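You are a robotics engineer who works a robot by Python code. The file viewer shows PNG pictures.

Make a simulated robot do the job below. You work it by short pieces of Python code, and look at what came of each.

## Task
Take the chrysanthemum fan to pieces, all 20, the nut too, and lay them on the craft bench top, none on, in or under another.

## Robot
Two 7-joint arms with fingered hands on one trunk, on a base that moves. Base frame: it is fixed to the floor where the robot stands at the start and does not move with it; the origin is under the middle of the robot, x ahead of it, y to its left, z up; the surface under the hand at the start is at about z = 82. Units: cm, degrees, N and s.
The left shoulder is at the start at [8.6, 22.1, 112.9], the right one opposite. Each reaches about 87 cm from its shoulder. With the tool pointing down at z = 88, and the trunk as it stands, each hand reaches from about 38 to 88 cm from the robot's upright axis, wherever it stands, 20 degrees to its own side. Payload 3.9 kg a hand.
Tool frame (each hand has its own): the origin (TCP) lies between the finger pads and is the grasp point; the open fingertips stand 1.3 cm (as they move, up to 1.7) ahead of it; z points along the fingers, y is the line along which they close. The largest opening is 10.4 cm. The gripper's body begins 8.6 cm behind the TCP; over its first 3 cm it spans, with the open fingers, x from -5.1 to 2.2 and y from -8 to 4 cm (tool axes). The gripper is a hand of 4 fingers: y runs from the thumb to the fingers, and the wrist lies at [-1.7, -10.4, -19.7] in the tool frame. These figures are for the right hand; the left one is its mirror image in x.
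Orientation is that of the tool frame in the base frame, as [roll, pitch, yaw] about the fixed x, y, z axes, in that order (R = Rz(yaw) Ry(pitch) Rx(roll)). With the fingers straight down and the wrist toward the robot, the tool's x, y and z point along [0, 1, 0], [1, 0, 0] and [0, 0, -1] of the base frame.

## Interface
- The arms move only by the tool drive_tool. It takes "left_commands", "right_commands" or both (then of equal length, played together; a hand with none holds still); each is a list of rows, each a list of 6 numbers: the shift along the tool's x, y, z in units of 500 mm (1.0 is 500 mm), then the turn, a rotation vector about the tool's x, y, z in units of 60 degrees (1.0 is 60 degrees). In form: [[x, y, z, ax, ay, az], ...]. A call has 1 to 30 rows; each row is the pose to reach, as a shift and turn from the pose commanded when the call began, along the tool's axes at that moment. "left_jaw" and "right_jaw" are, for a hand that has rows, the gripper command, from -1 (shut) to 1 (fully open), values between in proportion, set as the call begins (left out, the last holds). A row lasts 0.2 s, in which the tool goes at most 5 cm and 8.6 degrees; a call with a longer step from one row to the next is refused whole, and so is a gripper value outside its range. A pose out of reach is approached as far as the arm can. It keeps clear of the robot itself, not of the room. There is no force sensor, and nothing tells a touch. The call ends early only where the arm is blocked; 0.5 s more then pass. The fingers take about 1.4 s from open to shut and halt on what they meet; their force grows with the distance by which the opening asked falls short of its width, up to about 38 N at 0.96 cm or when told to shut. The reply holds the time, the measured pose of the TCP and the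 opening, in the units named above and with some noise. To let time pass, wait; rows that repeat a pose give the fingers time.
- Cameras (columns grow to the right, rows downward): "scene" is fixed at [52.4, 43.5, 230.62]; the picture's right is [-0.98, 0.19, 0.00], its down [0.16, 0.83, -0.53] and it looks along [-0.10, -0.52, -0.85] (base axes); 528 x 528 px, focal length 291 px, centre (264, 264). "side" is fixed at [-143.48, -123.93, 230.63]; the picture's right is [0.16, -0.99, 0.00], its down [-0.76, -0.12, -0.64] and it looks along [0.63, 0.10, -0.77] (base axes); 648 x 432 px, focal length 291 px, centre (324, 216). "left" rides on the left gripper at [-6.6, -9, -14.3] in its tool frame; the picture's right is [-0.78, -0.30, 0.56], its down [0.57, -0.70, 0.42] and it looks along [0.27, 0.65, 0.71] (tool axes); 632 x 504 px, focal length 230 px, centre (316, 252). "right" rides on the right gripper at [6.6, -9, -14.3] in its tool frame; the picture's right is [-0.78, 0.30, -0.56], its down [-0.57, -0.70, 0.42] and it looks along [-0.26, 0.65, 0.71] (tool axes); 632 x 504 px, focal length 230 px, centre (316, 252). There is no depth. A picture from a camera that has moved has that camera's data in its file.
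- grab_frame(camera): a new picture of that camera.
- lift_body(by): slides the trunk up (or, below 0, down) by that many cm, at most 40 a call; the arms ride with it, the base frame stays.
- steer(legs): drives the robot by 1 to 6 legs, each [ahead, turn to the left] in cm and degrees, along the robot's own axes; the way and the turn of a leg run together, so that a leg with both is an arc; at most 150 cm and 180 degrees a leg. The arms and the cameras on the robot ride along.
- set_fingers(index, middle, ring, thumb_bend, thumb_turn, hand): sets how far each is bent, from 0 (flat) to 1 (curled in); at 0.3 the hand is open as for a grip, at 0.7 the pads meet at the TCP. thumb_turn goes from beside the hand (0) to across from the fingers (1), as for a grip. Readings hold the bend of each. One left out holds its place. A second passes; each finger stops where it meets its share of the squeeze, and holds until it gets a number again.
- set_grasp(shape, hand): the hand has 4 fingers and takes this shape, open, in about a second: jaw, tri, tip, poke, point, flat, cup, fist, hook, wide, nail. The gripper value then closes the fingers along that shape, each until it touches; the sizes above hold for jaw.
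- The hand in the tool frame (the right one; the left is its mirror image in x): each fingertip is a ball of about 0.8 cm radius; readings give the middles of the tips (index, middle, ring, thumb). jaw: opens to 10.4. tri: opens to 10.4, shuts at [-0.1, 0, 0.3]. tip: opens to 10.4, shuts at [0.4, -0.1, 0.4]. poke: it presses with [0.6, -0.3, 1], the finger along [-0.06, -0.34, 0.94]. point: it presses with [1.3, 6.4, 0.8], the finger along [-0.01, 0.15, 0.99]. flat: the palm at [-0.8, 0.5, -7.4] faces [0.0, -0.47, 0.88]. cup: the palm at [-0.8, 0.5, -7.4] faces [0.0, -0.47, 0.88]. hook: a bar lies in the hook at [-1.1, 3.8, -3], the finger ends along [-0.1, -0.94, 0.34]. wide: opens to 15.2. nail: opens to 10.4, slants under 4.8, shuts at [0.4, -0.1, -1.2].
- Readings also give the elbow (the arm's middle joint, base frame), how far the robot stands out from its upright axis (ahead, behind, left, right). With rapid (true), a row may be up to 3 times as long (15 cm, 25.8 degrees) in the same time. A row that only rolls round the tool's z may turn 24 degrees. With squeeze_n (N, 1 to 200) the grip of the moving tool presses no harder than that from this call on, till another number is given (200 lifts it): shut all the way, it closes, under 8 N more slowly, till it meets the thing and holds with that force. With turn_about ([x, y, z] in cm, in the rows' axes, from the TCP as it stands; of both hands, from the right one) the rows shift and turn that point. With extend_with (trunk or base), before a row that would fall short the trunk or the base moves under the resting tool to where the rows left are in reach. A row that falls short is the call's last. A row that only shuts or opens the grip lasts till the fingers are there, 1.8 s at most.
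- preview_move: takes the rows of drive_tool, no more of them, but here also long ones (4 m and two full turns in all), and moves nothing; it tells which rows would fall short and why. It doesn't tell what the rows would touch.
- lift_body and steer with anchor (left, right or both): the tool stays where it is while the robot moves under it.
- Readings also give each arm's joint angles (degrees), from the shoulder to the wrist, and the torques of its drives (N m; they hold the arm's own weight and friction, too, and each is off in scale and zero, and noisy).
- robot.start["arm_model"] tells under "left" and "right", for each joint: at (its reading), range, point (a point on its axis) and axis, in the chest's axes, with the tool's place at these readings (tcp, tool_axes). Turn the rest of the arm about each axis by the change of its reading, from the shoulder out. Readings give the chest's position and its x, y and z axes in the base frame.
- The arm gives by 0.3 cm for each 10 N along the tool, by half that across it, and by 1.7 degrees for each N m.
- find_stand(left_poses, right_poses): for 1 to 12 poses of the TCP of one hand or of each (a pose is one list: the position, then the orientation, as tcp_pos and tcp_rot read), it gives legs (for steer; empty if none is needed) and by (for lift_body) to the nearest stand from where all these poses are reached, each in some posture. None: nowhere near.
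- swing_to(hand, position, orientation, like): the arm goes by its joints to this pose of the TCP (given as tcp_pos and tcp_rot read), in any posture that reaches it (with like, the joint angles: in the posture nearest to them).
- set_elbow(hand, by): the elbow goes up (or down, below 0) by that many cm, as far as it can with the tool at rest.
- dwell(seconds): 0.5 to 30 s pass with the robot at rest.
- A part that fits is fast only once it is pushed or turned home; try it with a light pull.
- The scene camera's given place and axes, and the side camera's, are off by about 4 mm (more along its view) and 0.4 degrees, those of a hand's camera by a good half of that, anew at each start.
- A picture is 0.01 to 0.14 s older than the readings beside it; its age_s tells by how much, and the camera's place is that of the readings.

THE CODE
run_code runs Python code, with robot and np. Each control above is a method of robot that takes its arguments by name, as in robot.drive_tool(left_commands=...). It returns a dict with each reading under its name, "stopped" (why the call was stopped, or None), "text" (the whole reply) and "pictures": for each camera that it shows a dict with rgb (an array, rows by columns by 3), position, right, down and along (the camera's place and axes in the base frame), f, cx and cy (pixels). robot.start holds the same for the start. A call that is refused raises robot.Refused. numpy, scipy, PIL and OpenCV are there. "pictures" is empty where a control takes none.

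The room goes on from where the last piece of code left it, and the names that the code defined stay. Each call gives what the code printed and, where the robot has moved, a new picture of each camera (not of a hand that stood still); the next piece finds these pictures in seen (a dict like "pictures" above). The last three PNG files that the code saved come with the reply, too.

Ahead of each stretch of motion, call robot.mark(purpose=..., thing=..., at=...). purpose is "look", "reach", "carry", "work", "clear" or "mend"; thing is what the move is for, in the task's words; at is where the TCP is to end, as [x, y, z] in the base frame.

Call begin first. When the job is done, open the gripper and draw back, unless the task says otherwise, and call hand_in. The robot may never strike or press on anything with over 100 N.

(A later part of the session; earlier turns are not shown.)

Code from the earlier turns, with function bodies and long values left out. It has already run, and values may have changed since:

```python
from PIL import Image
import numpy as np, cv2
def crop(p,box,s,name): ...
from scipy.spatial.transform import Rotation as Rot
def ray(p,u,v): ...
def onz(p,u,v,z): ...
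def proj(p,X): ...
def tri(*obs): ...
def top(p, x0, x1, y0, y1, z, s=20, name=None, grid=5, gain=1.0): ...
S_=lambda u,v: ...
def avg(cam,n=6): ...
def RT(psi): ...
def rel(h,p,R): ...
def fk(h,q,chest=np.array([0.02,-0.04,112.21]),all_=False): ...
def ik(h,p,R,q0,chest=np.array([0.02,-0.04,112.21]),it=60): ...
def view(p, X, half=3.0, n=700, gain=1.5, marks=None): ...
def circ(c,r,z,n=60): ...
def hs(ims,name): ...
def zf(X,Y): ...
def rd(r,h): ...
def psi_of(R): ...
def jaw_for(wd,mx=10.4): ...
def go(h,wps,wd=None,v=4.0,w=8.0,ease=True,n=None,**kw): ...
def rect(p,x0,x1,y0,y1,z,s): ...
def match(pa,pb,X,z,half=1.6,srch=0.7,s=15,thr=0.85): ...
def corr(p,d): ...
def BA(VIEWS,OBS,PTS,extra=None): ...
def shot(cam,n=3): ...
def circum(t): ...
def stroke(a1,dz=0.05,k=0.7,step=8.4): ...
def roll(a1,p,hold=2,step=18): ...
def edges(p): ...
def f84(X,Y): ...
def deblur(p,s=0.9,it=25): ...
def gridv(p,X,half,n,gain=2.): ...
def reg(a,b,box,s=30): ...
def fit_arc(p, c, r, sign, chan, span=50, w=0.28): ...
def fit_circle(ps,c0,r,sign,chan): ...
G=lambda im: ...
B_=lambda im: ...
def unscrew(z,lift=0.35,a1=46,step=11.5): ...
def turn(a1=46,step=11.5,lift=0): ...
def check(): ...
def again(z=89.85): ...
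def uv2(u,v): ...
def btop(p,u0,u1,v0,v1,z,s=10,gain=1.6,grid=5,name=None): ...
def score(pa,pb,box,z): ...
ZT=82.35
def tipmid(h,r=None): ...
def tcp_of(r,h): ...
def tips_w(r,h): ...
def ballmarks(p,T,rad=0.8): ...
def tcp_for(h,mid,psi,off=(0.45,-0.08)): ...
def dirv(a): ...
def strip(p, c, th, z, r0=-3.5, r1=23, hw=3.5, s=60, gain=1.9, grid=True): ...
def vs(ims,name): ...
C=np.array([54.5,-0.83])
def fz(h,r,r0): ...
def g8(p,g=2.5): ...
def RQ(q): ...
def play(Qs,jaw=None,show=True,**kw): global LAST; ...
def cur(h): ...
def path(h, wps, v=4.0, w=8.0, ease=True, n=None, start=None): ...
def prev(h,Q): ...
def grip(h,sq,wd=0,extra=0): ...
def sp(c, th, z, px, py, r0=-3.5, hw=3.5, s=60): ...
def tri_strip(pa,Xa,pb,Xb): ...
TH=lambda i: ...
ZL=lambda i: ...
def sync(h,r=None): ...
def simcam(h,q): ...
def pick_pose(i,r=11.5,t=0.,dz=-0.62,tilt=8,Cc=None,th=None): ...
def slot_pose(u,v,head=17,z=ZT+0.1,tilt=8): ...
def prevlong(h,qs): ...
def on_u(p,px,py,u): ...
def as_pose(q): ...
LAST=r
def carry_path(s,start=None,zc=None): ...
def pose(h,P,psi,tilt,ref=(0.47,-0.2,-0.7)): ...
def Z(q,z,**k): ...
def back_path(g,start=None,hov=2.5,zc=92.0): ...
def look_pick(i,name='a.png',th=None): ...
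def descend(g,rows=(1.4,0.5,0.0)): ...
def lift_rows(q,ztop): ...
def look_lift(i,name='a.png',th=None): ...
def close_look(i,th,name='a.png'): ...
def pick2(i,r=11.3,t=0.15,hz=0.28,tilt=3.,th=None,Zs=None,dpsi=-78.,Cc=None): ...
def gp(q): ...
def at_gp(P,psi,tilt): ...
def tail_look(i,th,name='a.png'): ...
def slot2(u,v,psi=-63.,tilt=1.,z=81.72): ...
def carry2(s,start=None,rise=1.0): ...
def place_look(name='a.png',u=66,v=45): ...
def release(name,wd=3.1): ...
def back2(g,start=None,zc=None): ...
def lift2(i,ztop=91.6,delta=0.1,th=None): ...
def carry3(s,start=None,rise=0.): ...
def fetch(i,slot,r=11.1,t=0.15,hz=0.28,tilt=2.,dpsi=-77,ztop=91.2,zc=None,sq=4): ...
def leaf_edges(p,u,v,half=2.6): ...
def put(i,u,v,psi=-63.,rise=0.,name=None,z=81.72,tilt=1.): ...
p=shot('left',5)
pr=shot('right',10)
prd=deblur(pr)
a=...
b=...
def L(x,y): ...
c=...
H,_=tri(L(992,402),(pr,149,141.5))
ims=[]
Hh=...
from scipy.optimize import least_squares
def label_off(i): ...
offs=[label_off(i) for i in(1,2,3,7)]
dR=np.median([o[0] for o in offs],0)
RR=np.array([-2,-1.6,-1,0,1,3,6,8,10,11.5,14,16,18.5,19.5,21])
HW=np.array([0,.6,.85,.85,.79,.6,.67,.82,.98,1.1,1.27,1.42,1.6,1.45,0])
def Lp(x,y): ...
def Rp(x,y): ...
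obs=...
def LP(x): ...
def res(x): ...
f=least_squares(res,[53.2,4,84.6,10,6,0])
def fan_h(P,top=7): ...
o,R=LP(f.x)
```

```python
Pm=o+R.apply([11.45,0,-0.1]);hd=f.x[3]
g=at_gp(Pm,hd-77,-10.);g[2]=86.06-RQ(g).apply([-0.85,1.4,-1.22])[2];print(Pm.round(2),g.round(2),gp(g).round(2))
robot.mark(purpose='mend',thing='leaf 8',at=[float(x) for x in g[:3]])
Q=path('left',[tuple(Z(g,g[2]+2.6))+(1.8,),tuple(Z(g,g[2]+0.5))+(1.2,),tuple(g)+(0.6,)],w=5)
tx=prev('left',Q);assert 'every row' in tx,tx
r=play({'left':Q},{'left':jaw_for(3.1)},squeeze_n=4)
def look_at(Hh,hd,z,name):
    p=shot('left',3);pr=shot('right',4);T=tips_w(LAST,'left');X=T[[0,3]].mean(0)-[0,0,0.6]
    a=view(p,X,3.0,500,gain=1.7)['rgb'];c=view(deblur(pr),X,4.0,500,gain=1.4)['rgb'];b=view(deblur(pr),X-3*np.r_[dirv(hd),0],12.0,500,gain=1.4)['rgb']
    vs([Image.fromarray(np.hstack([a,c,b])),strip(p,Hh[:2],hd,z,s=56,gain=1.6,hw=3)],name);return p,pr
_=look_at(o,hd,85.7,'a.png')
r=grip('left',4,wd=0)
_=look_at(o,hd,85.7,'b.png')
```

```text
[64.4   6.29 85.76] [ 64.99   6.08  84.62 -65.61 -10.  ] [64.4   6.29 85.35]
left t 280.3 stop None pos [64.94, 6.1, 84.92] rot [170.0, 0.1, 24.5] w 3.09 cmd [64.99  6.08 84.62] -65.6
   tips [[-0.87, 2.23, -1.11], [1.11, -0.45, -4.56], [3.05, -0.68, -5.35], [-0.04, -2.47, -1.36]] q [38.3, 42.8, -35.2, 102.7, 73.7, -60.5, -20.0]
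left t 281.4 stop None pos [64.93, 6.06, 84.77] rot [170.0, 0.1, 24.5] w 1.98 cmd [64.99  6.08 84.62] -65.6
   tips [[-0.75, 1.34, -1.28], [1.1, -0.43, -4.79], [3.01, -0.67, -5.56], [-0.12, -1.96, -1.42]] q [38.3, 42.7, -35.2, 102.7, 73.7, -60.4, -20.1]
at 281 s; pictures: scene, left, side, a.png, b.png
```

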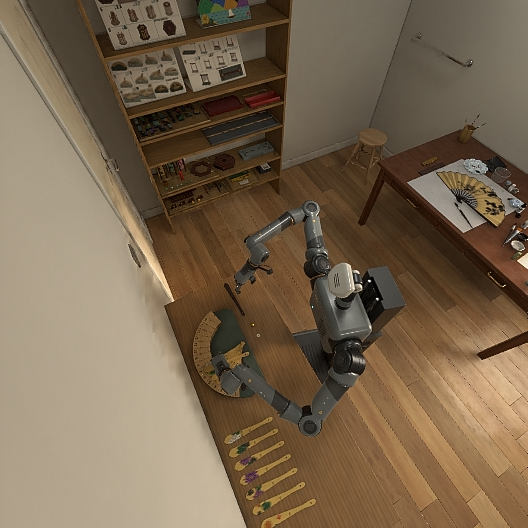

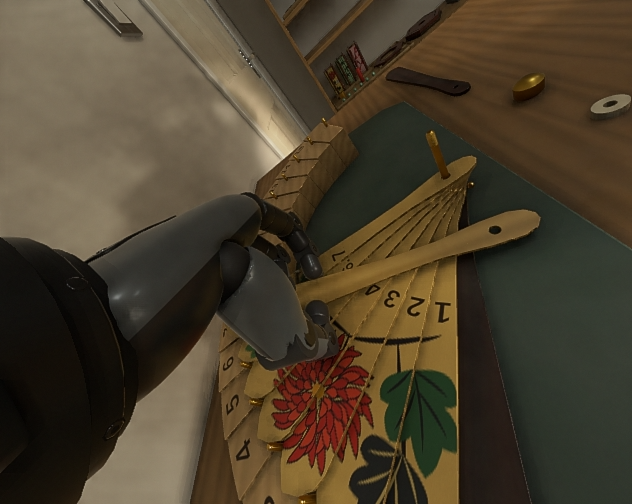

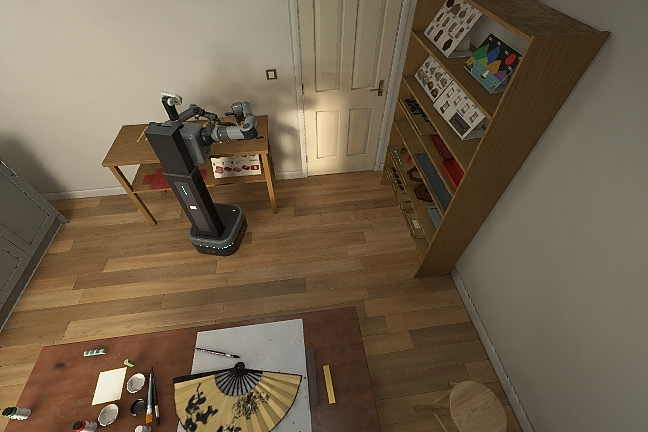

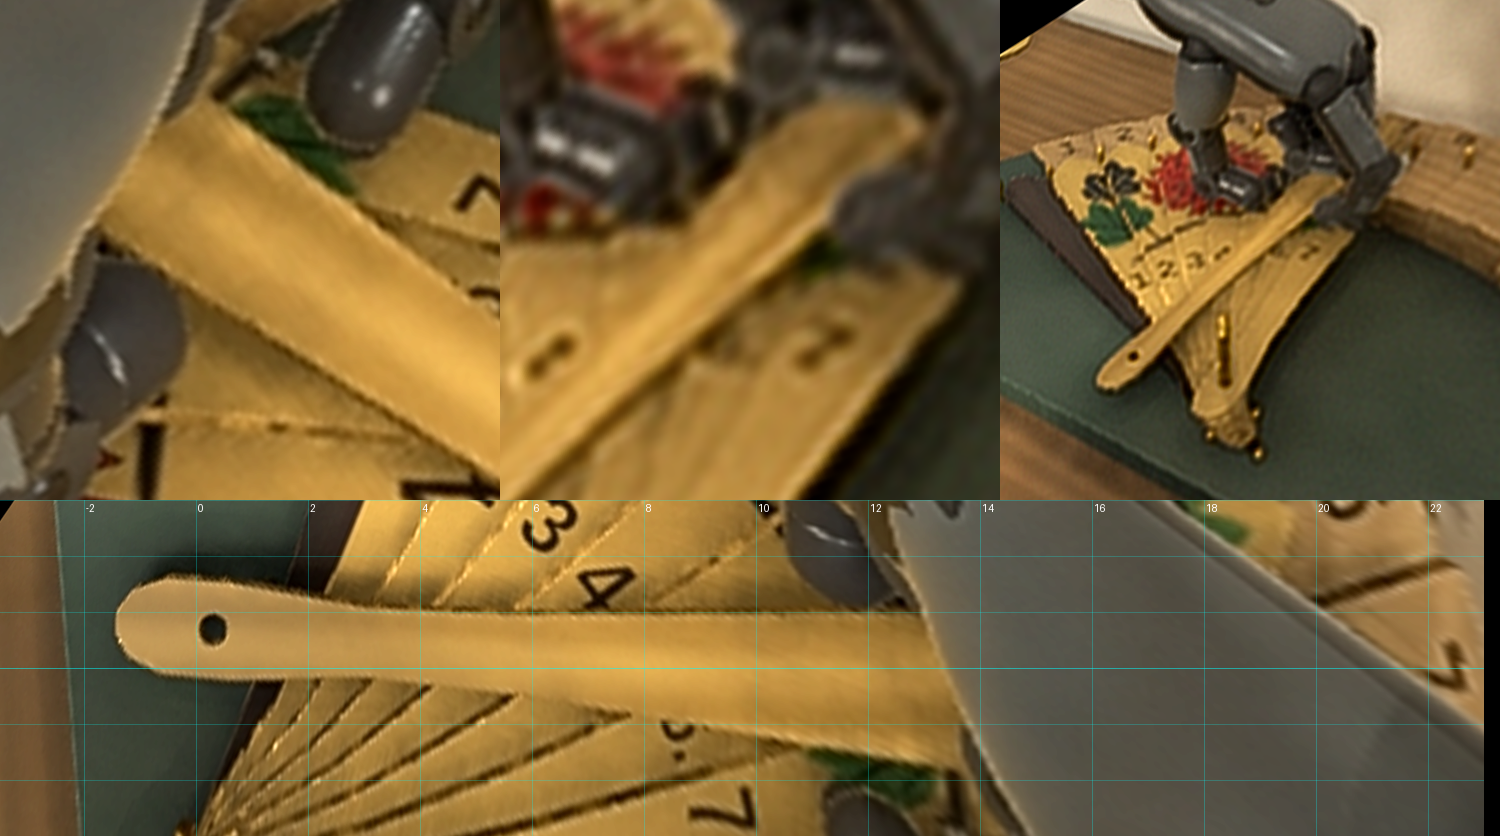

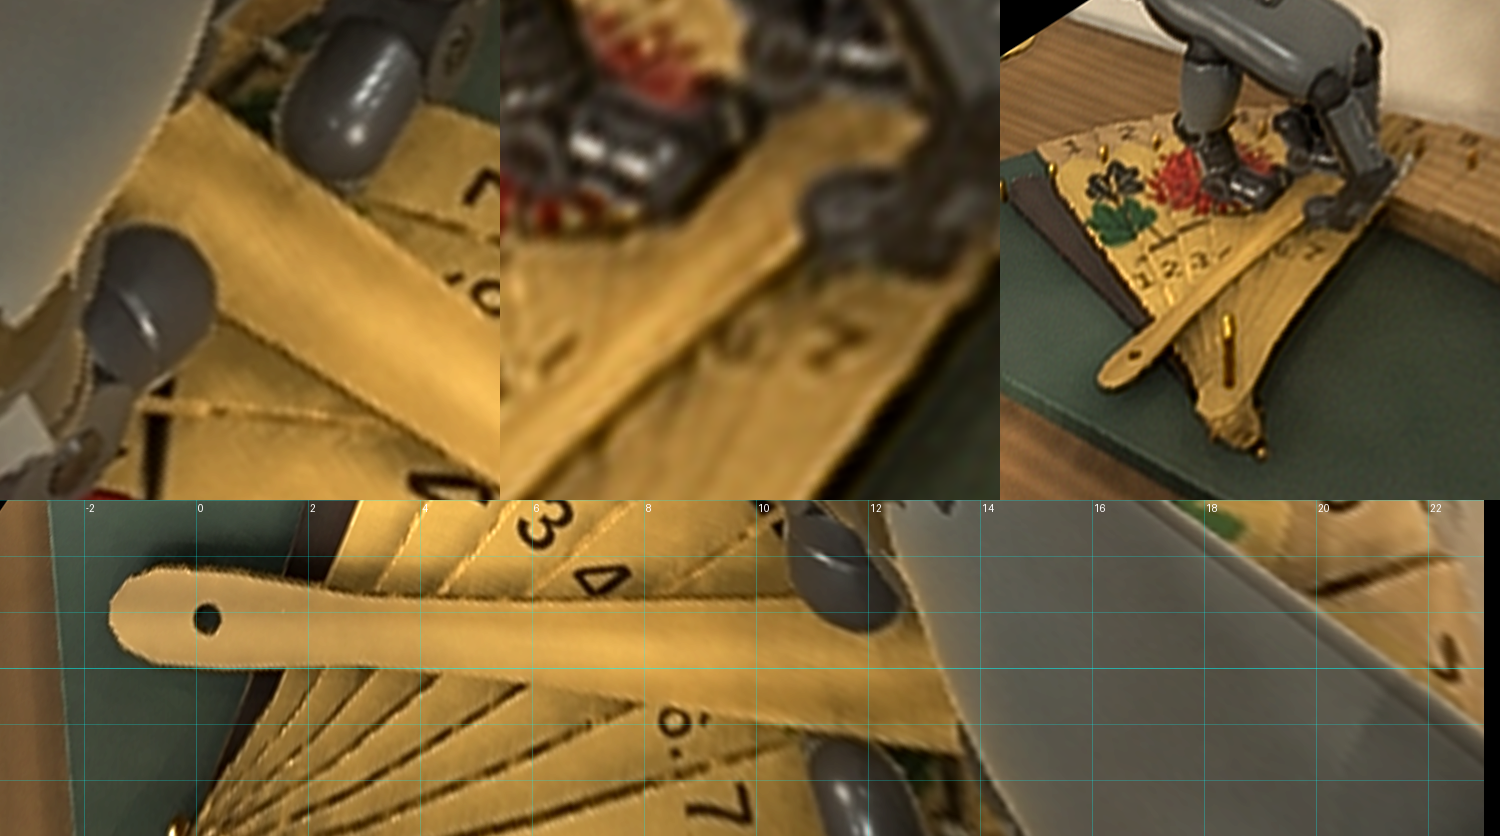

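```python
gf=robot.grab_frame(camera='left');print([k for k in gf if k!='pictures'][:8],gf.get('left_gripper_width'),gf.get('left_fingertips'))
q=cur('left');P0=gp(q)
r=play({'left':np.array([Z(q,q[2]-0.1)]*2)},squeeze_n=6)
_=look_at(o,hd,85.7,'b.png')
```

```text
['stopped', 'text', 'taken'] None None
left t 282.1 stop None pos [65.01, 6.1, 84.92] rot [169.8, 0.0, 24.5] w 1.71 cmd [64.99  6.08 84.52] -65.6
   tips [[-0.87, 1.42, -1.18], [1.1, -0.29, -5.41], [2.99, -0.59, -6.08], [0.05, -1.92, -1.3]] q [38.2, 42.7, -35.2, 102.8, 73.7, -60.3, -20.1]
at 282 s; pictures: scene, side, b.png
```

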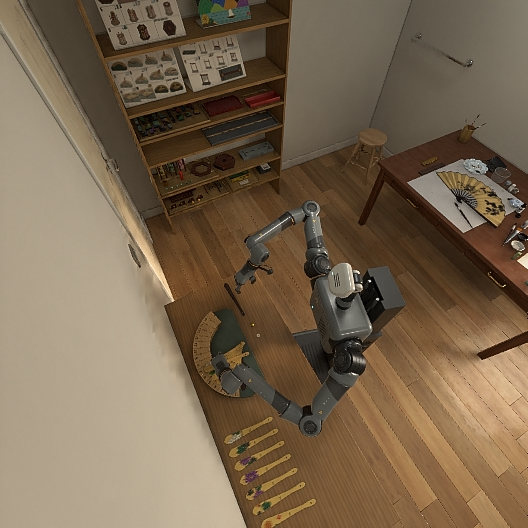

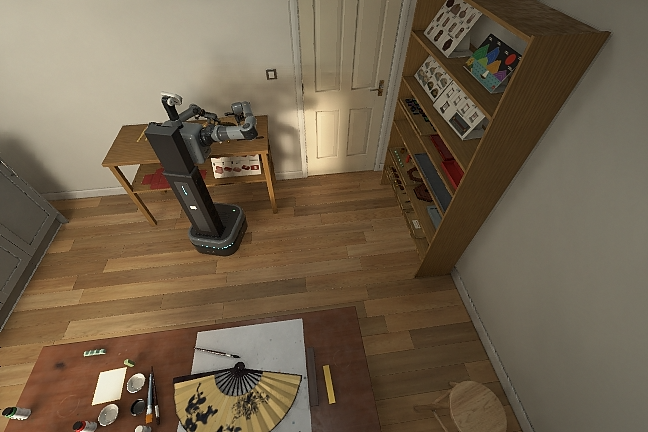

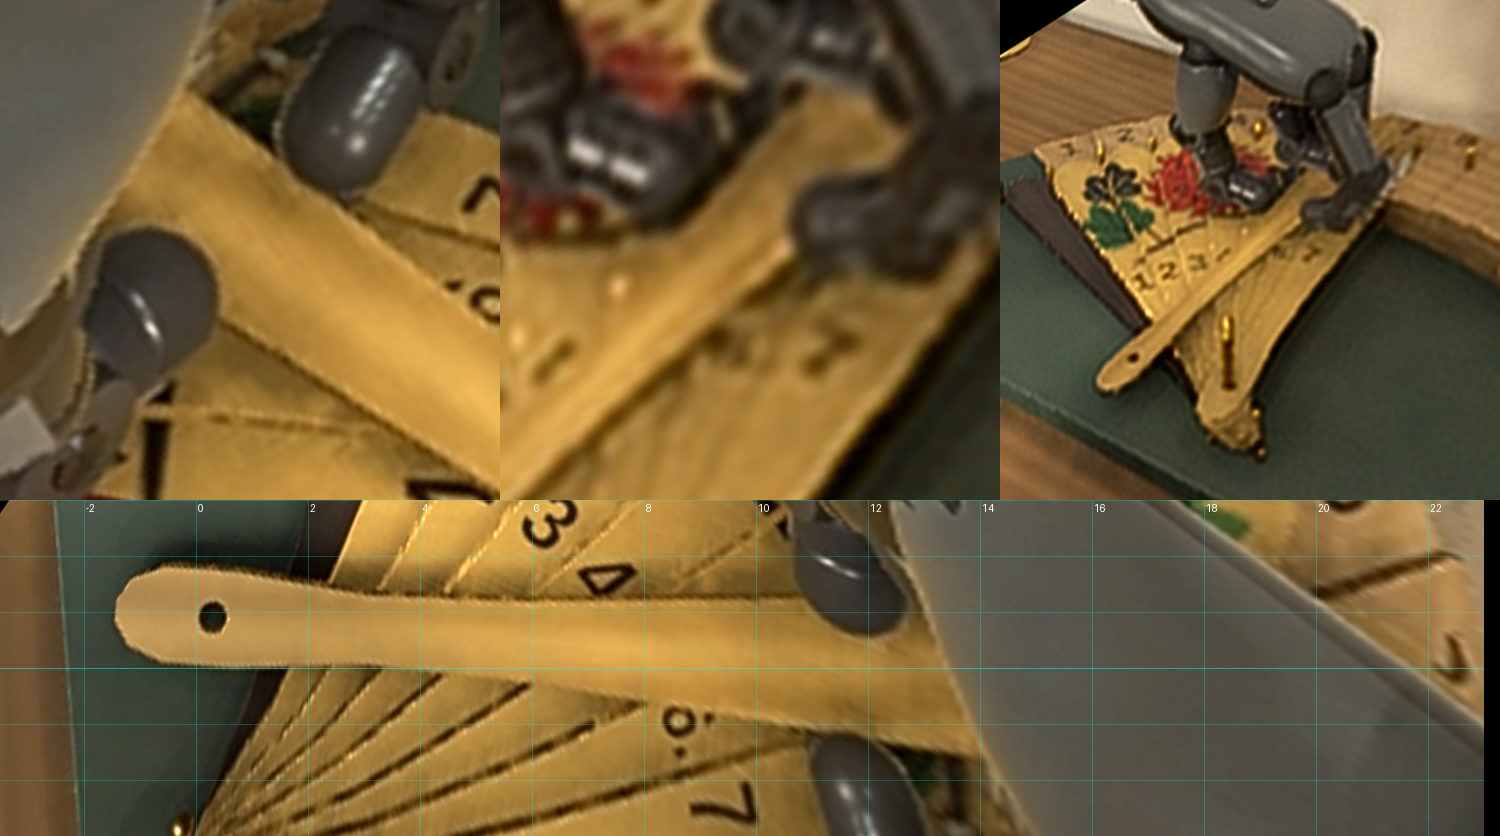

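```python
robot.mark(purpose='carry',thing='leaf 8',at=[float(x) for x in slot2(66.5,12.7)[:3]])
q=cur('left');P0=gp(q)
Q=np.array([at_gp(P0+[0,0,dz],q[3],t) for dz,t in((0.4,-10),(0.9,-9),(1.5,-7))])
r=play({'left':Q},squeeze_n=4)
_=look_at(o,hd,86.7,'b.png')
```

```text
left t 283.2 stop None pos [64.89, 6.01, 86.02] rot [172.9, 0.0, 24.6] w 1.48 cmd [64.97  6.11 85.99] -65.6
   tips [[-0.74, 1.22, -1.1], [1.1, -0.29, -5.41], [2.97, -0.46, -6.16], [0.05, -1.92, -1.3]] q [40.7, 43.0, -35.8, 102.8, 73.3, -63.6, -17.6]
at 283 s; pictures: scene, left, side, b.png
```

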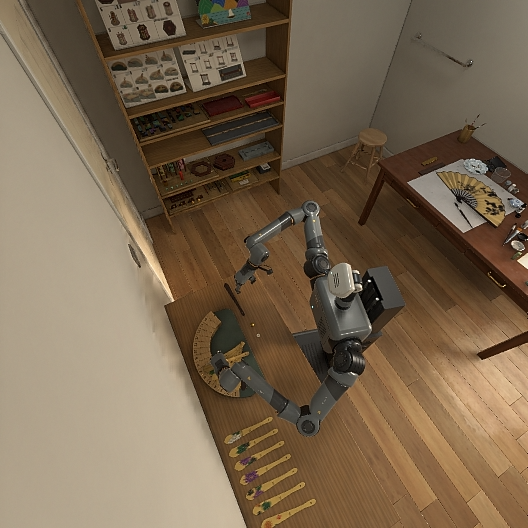

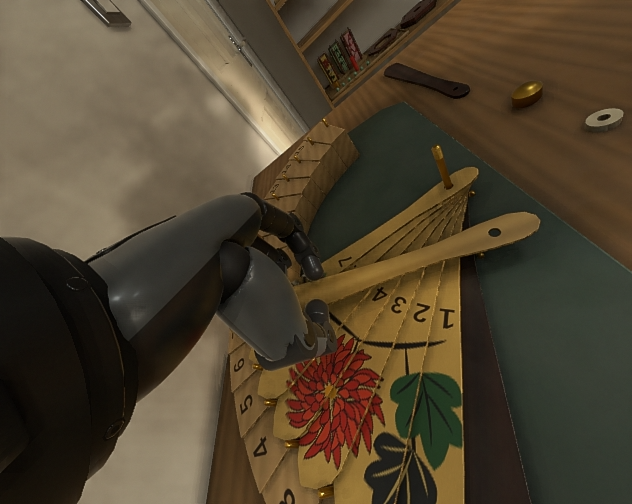

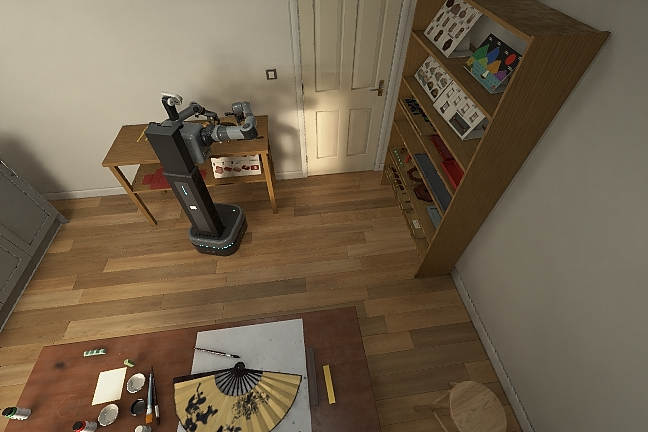

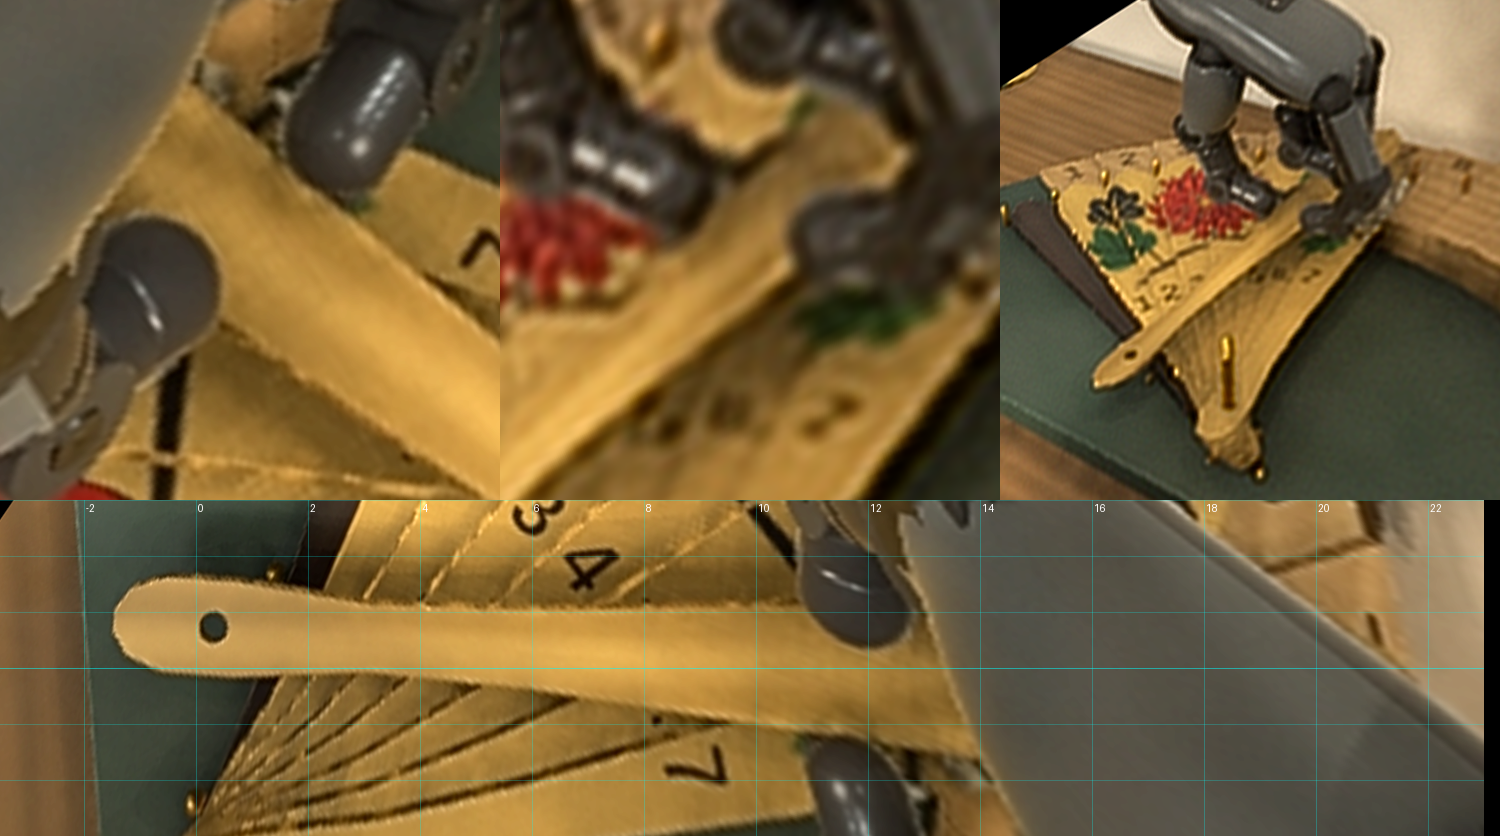

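```python
print(put(8,66.5,12.7,rise=2.0))
```

```text
left t 286.1 stop None pos [60.36, 31.53, 81.59] rot [-179.0, 0.3, 27.1] w 1.44 cmd [60.41 31.54 81.72] -63.0
   tips [[-0.74, 1.22, -1.1], [1.1, -0.29, -5.41], [2.98, -0.58, -6.13], [0.05, -1.92, -1.3]] q [20.7, 64.3, -18.0, 100.4, 91.5, -69.6, -42.1]
left t 288.5 stop None pos [60.46, 31.47, 84.39] rot [-178.9, 0.3, 27.1] w 3.23 cmd [60.41 31.54 84.32] -63.0
   tips [[-0.94, 2.27, -1.16], [1.13, -0.39, -4.62], [3.01, -0.71, -5.35], [0.0, -2.44, -1.22]] q [21.7, 66.0, -16.2, 102.0, 93.0, -71.8, -40.2]
edges [13.04  1.6 ] [13.23  1.54]
True
at 288 s; pictures: scene, left, side, b.png
```

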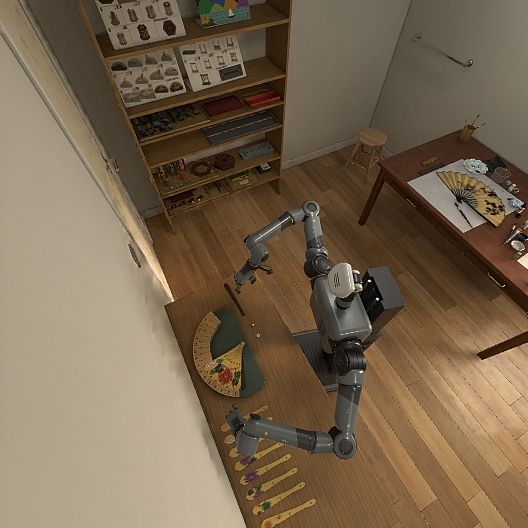

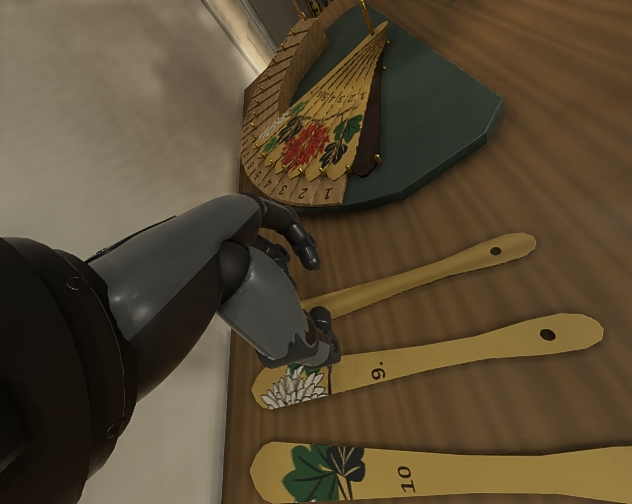

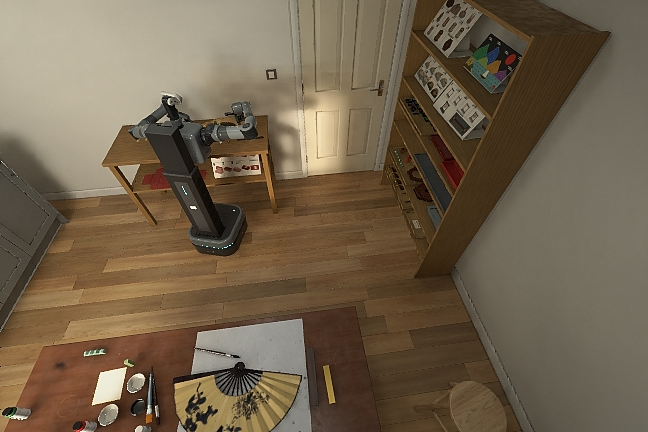

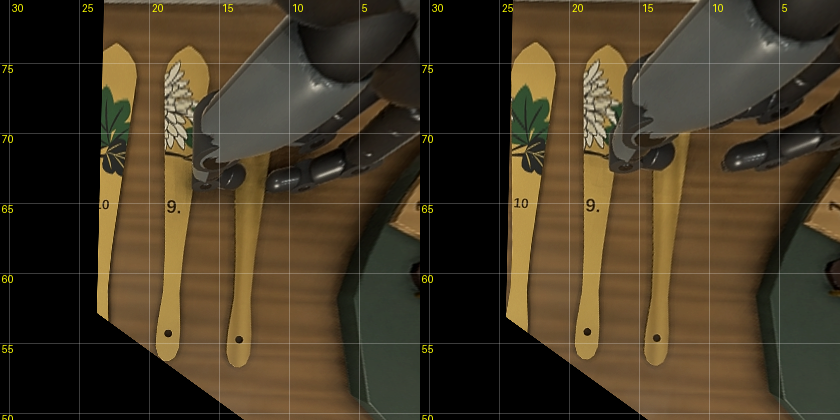

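```python
for u in (41.2,):
  for psi in (-63,-50,-35):
    out=[]
    for v in (62,58,53,48,43,38,33,28,24,20,16):
        s=slot2(u,v,psi)
        tx=prevlong('left',[Z(s,90),s]);out.append(f'{v}:{"ok" if "every row" in tx else "--"}')
    print(u,psi,out)
for i in range(7,-1,-1):
    g=pick2(i,r=11.1,tilt=2.,dpsi=-77);print(i,g.round(1),prevlong('left',[Z(g,91),g,Z(g,91.5)])[:150])
ps=shot('scene',4);btop(ps,20,85,-60,76,ZT,s=9,gain=1.4,name='a.png')
```

```text
41.2 -63 ['62:ok', '58:ok', '53:ok', '48:ok', '43:ok', '38:ok', '33:ok', '28:ok', '24:ok', '20:--', '16:--']
41.2 -50 ['62:ok', '58:ok', '53:ok', '48:ok', '43:ok', '38:ok', '33:ok', '28:ok', '24:--', '20:--', '16:--']
41.2 -35 ['62:ok', '58:ok', '53:ok', '48:ok', '43:ok', '38:ok', '33:ok', '28:--', '24:--', '20:--', '16:--']
7 [ 65.    4.   84.3 -52.3   2. ] every row is in reach
6 [ 64.2   5.5  84.1 -43.8   2. ] every row is in reach
5 [ 63.2   6.9  83.9 -35.3   2. ] every row is in reach
4 [ 61.9   8.1  83.6 -26.8   2. ] every row is in reach
3 [ 60.5   9.1  83.4 -18.3   2. ] every row is in reach
2 [59.   9.9 83.1 -9.8  2. ] every row is in reach
1 [57.4 10.4 82.9 -1.3  2. ] every row is in reach
0 [55.7 10.7 82.6  7.2  2. ] every row is in reach
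at 288 s; pictures: scene, side, a.png
```

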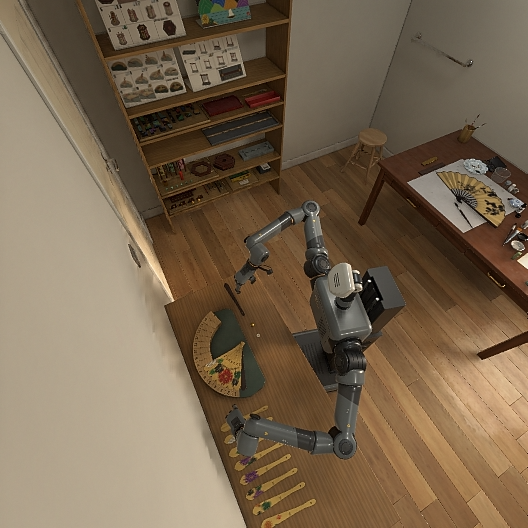

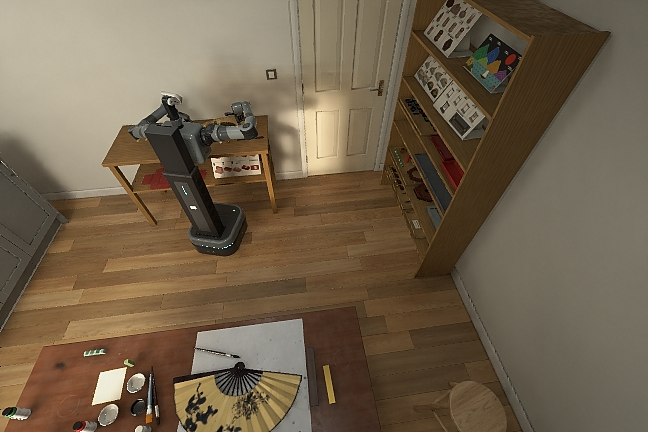

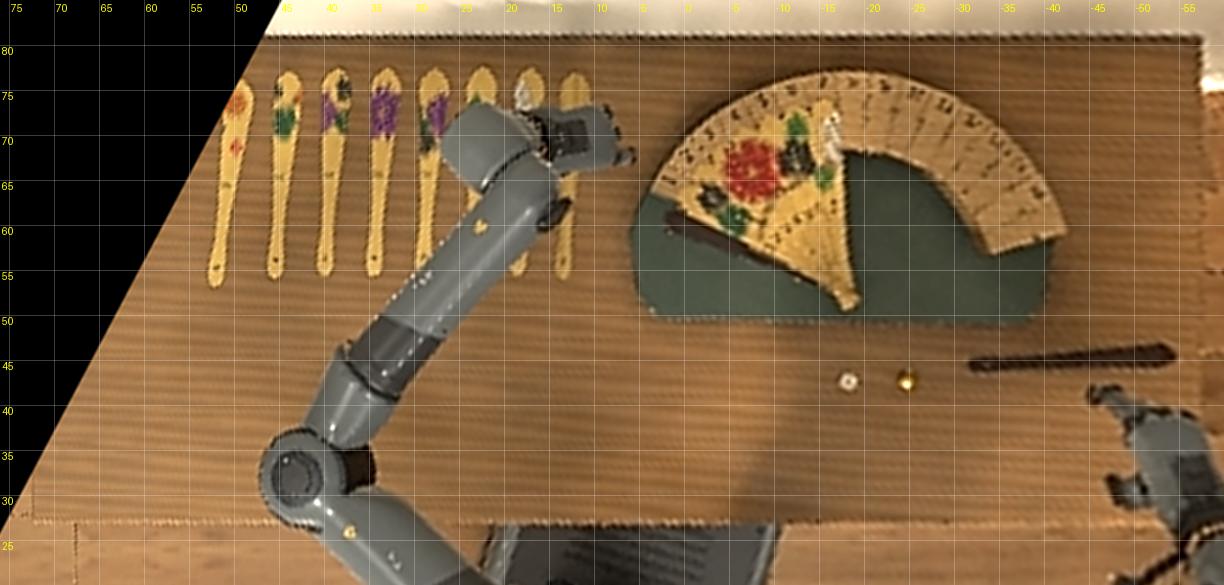

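```python
def fetch(i,slot,r=11.1,t=0.15,hz=0.23,tilt=2.,dpsi=-77,ztop=91.2,zc=None,sq=4,delta=0.1,name=None):
    name=name or f'leaf {i}'
    g=pick2(i,r=r,t=t,hz=hz,tilt=tilt,dpsi=dpsi);Q=back2(g,zc=zc or g[2]+4.6);tx=prev('left',Q);assert 'every row' in tx,tx
    robot.mark(purpose='reach',thing=name,at=[float(x) for x in g[:3]])
    r=play({'left':Q});assert not r['stopped']
    r=grip('left',sq,wd=0)
    p=shot('left',2);s=strip(p,C,TH(i),ZL(i),s=34,gain=1.5,hw=3)
    if not 1.4<r['left_gripper_width']<1.83:
        close_look(i,TH(i),'a.png');print('odd grip');return
    robot.mark(purpose='carry',thing=name,at=[float(x) for x in slot2(*slot)[:3]])
    r=play({'left':lift2(i,ztop,delta)})
    tail_look(i,TH(i));vs([s,Image.open('a.png')],'a.png')
SB={7:61,6:55.9,5:50.8,4:45.7,3:40.6,2:35.5,1:30.4,0:25.3};UB=41.4
fetch(7,(UB,SB[7]))
```

```text
left t 290.9 stop None pos [65.05, 3.99, 84.65] rot [-178.3, -0.2, 37.7] w 3.25 cmd [65.04  4.   84.3 ] -52.3
   tips [[-0.94, 2.27, -1.16], [1.13, -0.39, -4.62], [3.01, -0.71, -5.35], [-0.04, -2.39, -1.4]] q [45.4, 39.3, -44.0, 102.2, 58.2, -68.1, 4.5]
left t 292.8 stop None pos [65.1, 3.94, 84.61] rot [-178.3, -0.2, 37.7] w 1.95 cmd [65.04  4.   84.3 ] -52.3
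   tips [[-0.88, 1.66, -1.24], [1.08, -0.34, -4.8], [3.05, -0.63, -5.57], [-0.08, -1.67, -1.36]] q [45.4, 39.3, -44.0, 102.2, 58.2, -68.0, 4.5]
odd grip
at 293 s; pictures: scene, left, side, a.png
```

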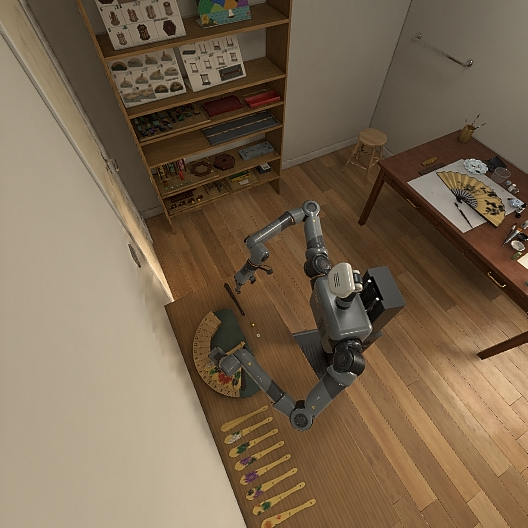

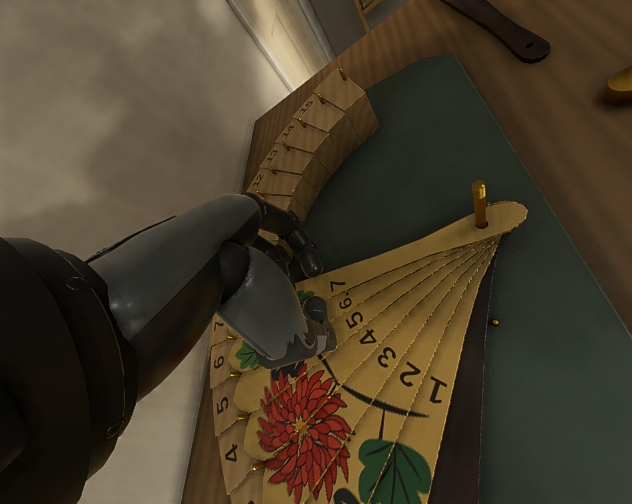

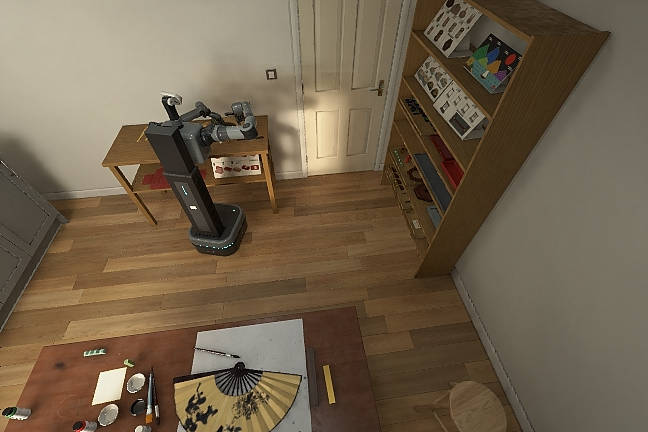

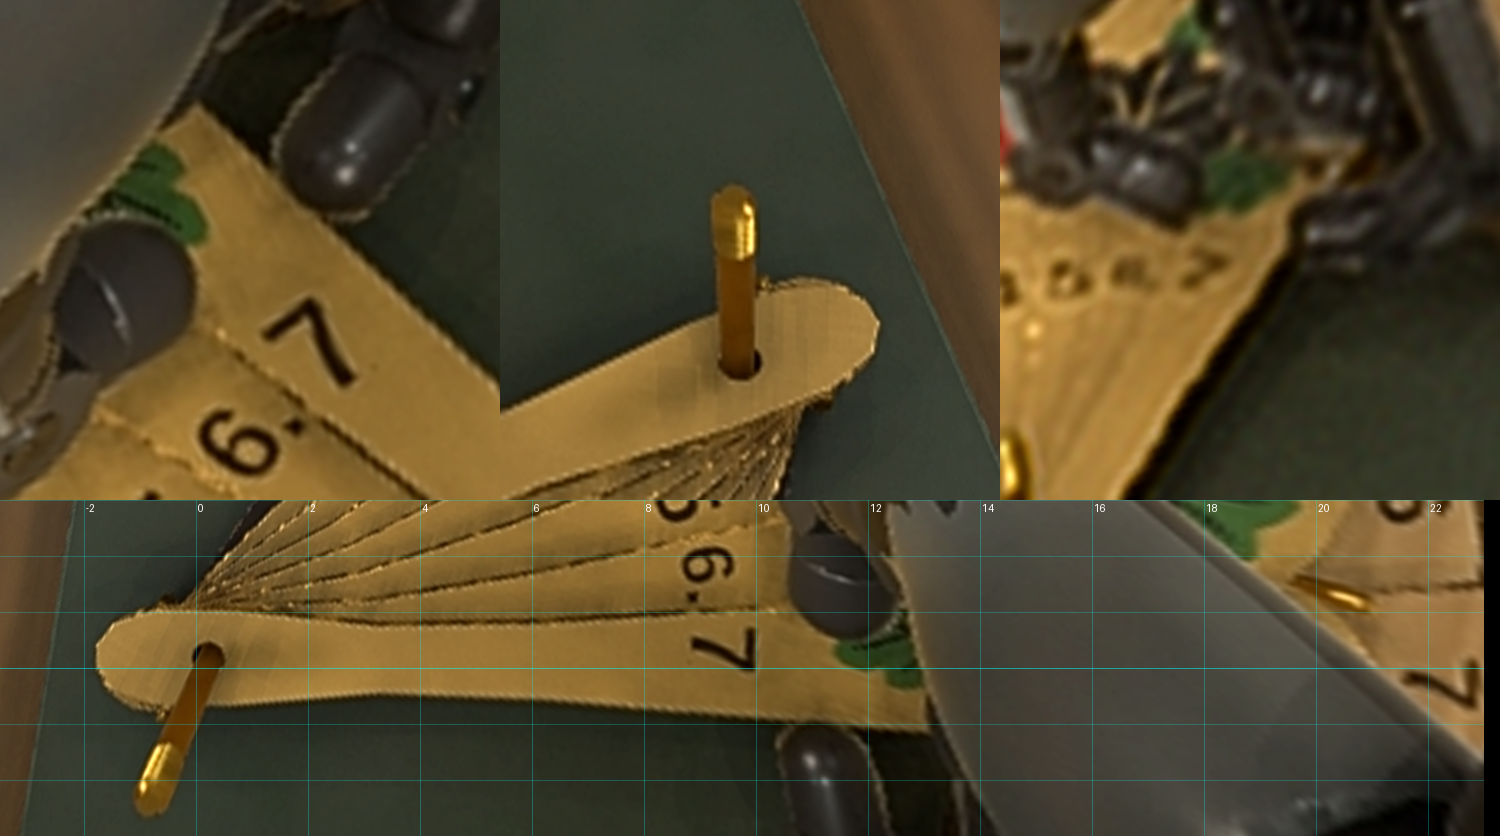

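```python
i=7;q=cur('left');q2=q+np.r_[0.15*dirv(TH(i)+90),0,0,0]
r=play({'left':np.array([q2]*3)})
_=close_look(i,TH(i),'a.png')
```

```text
left t 293.5 stop None pos [64.96, 4.07, 84.64] rot [-178.4, -0.2, 37.7] w 1.97 cmd [64.98  4.14 84.3 ] -52.3
   tips [[-0.88, 1.66, -1.24], [1.01, -0.33, -5.39], [3.03, -0.6, -6.09], [-0.07, -1.67, -1.55]] q [45.2, 39.3, -44.0, 102.3, 58.2, -67.9, 4.5]
at 294 s; pictures: scene, side, a.png
```

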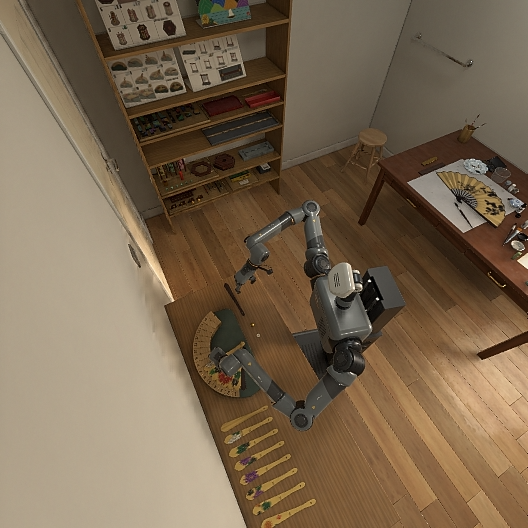

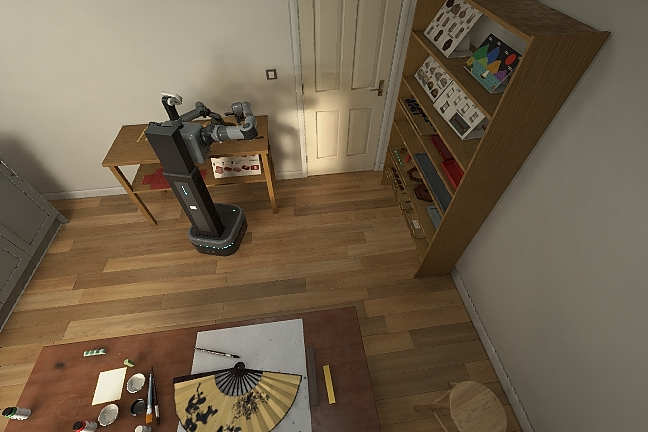

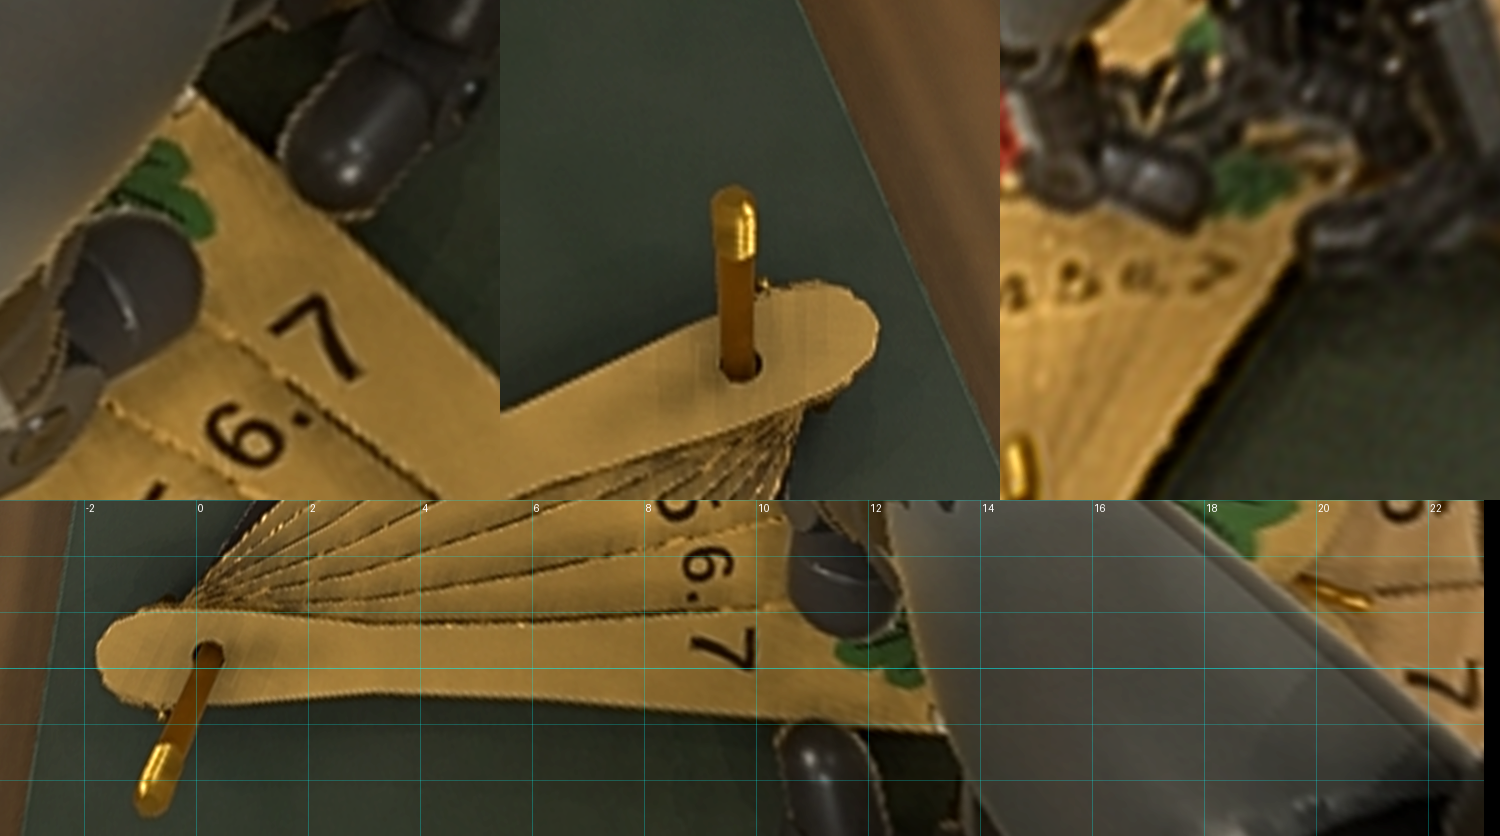

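```python
robot.mark(purpose='carry',thing='leaf 7',at=[float(x) for x in slot2(UB,SB[7])[:3]])
q=cur('left')
r=play({'left':np.array([Z(q,q[2]+d) for d in(0.2,0.4,0.6,0.85)])})
_=close_look(i,TH(i),'a.png')
```

```text
left t 294.8 stop None pos [64.98, 4.02, 85.04] rot [-178.0, 0.0, 37.6] w 1.83 cmd [64.98  4.14 85.15] -52.3
   tips [[-0.88, 1.66, -1.24], [1.01, -0.33, -5.39], [3.0, -0.6, -5.99], [-0.12, -1.56, -1.38]] q [46.3, 40.3, -44.6, 102.7, 59.3, -68.0, 5.1]
at 296 s; pictures: scene, left, side, a.png
```

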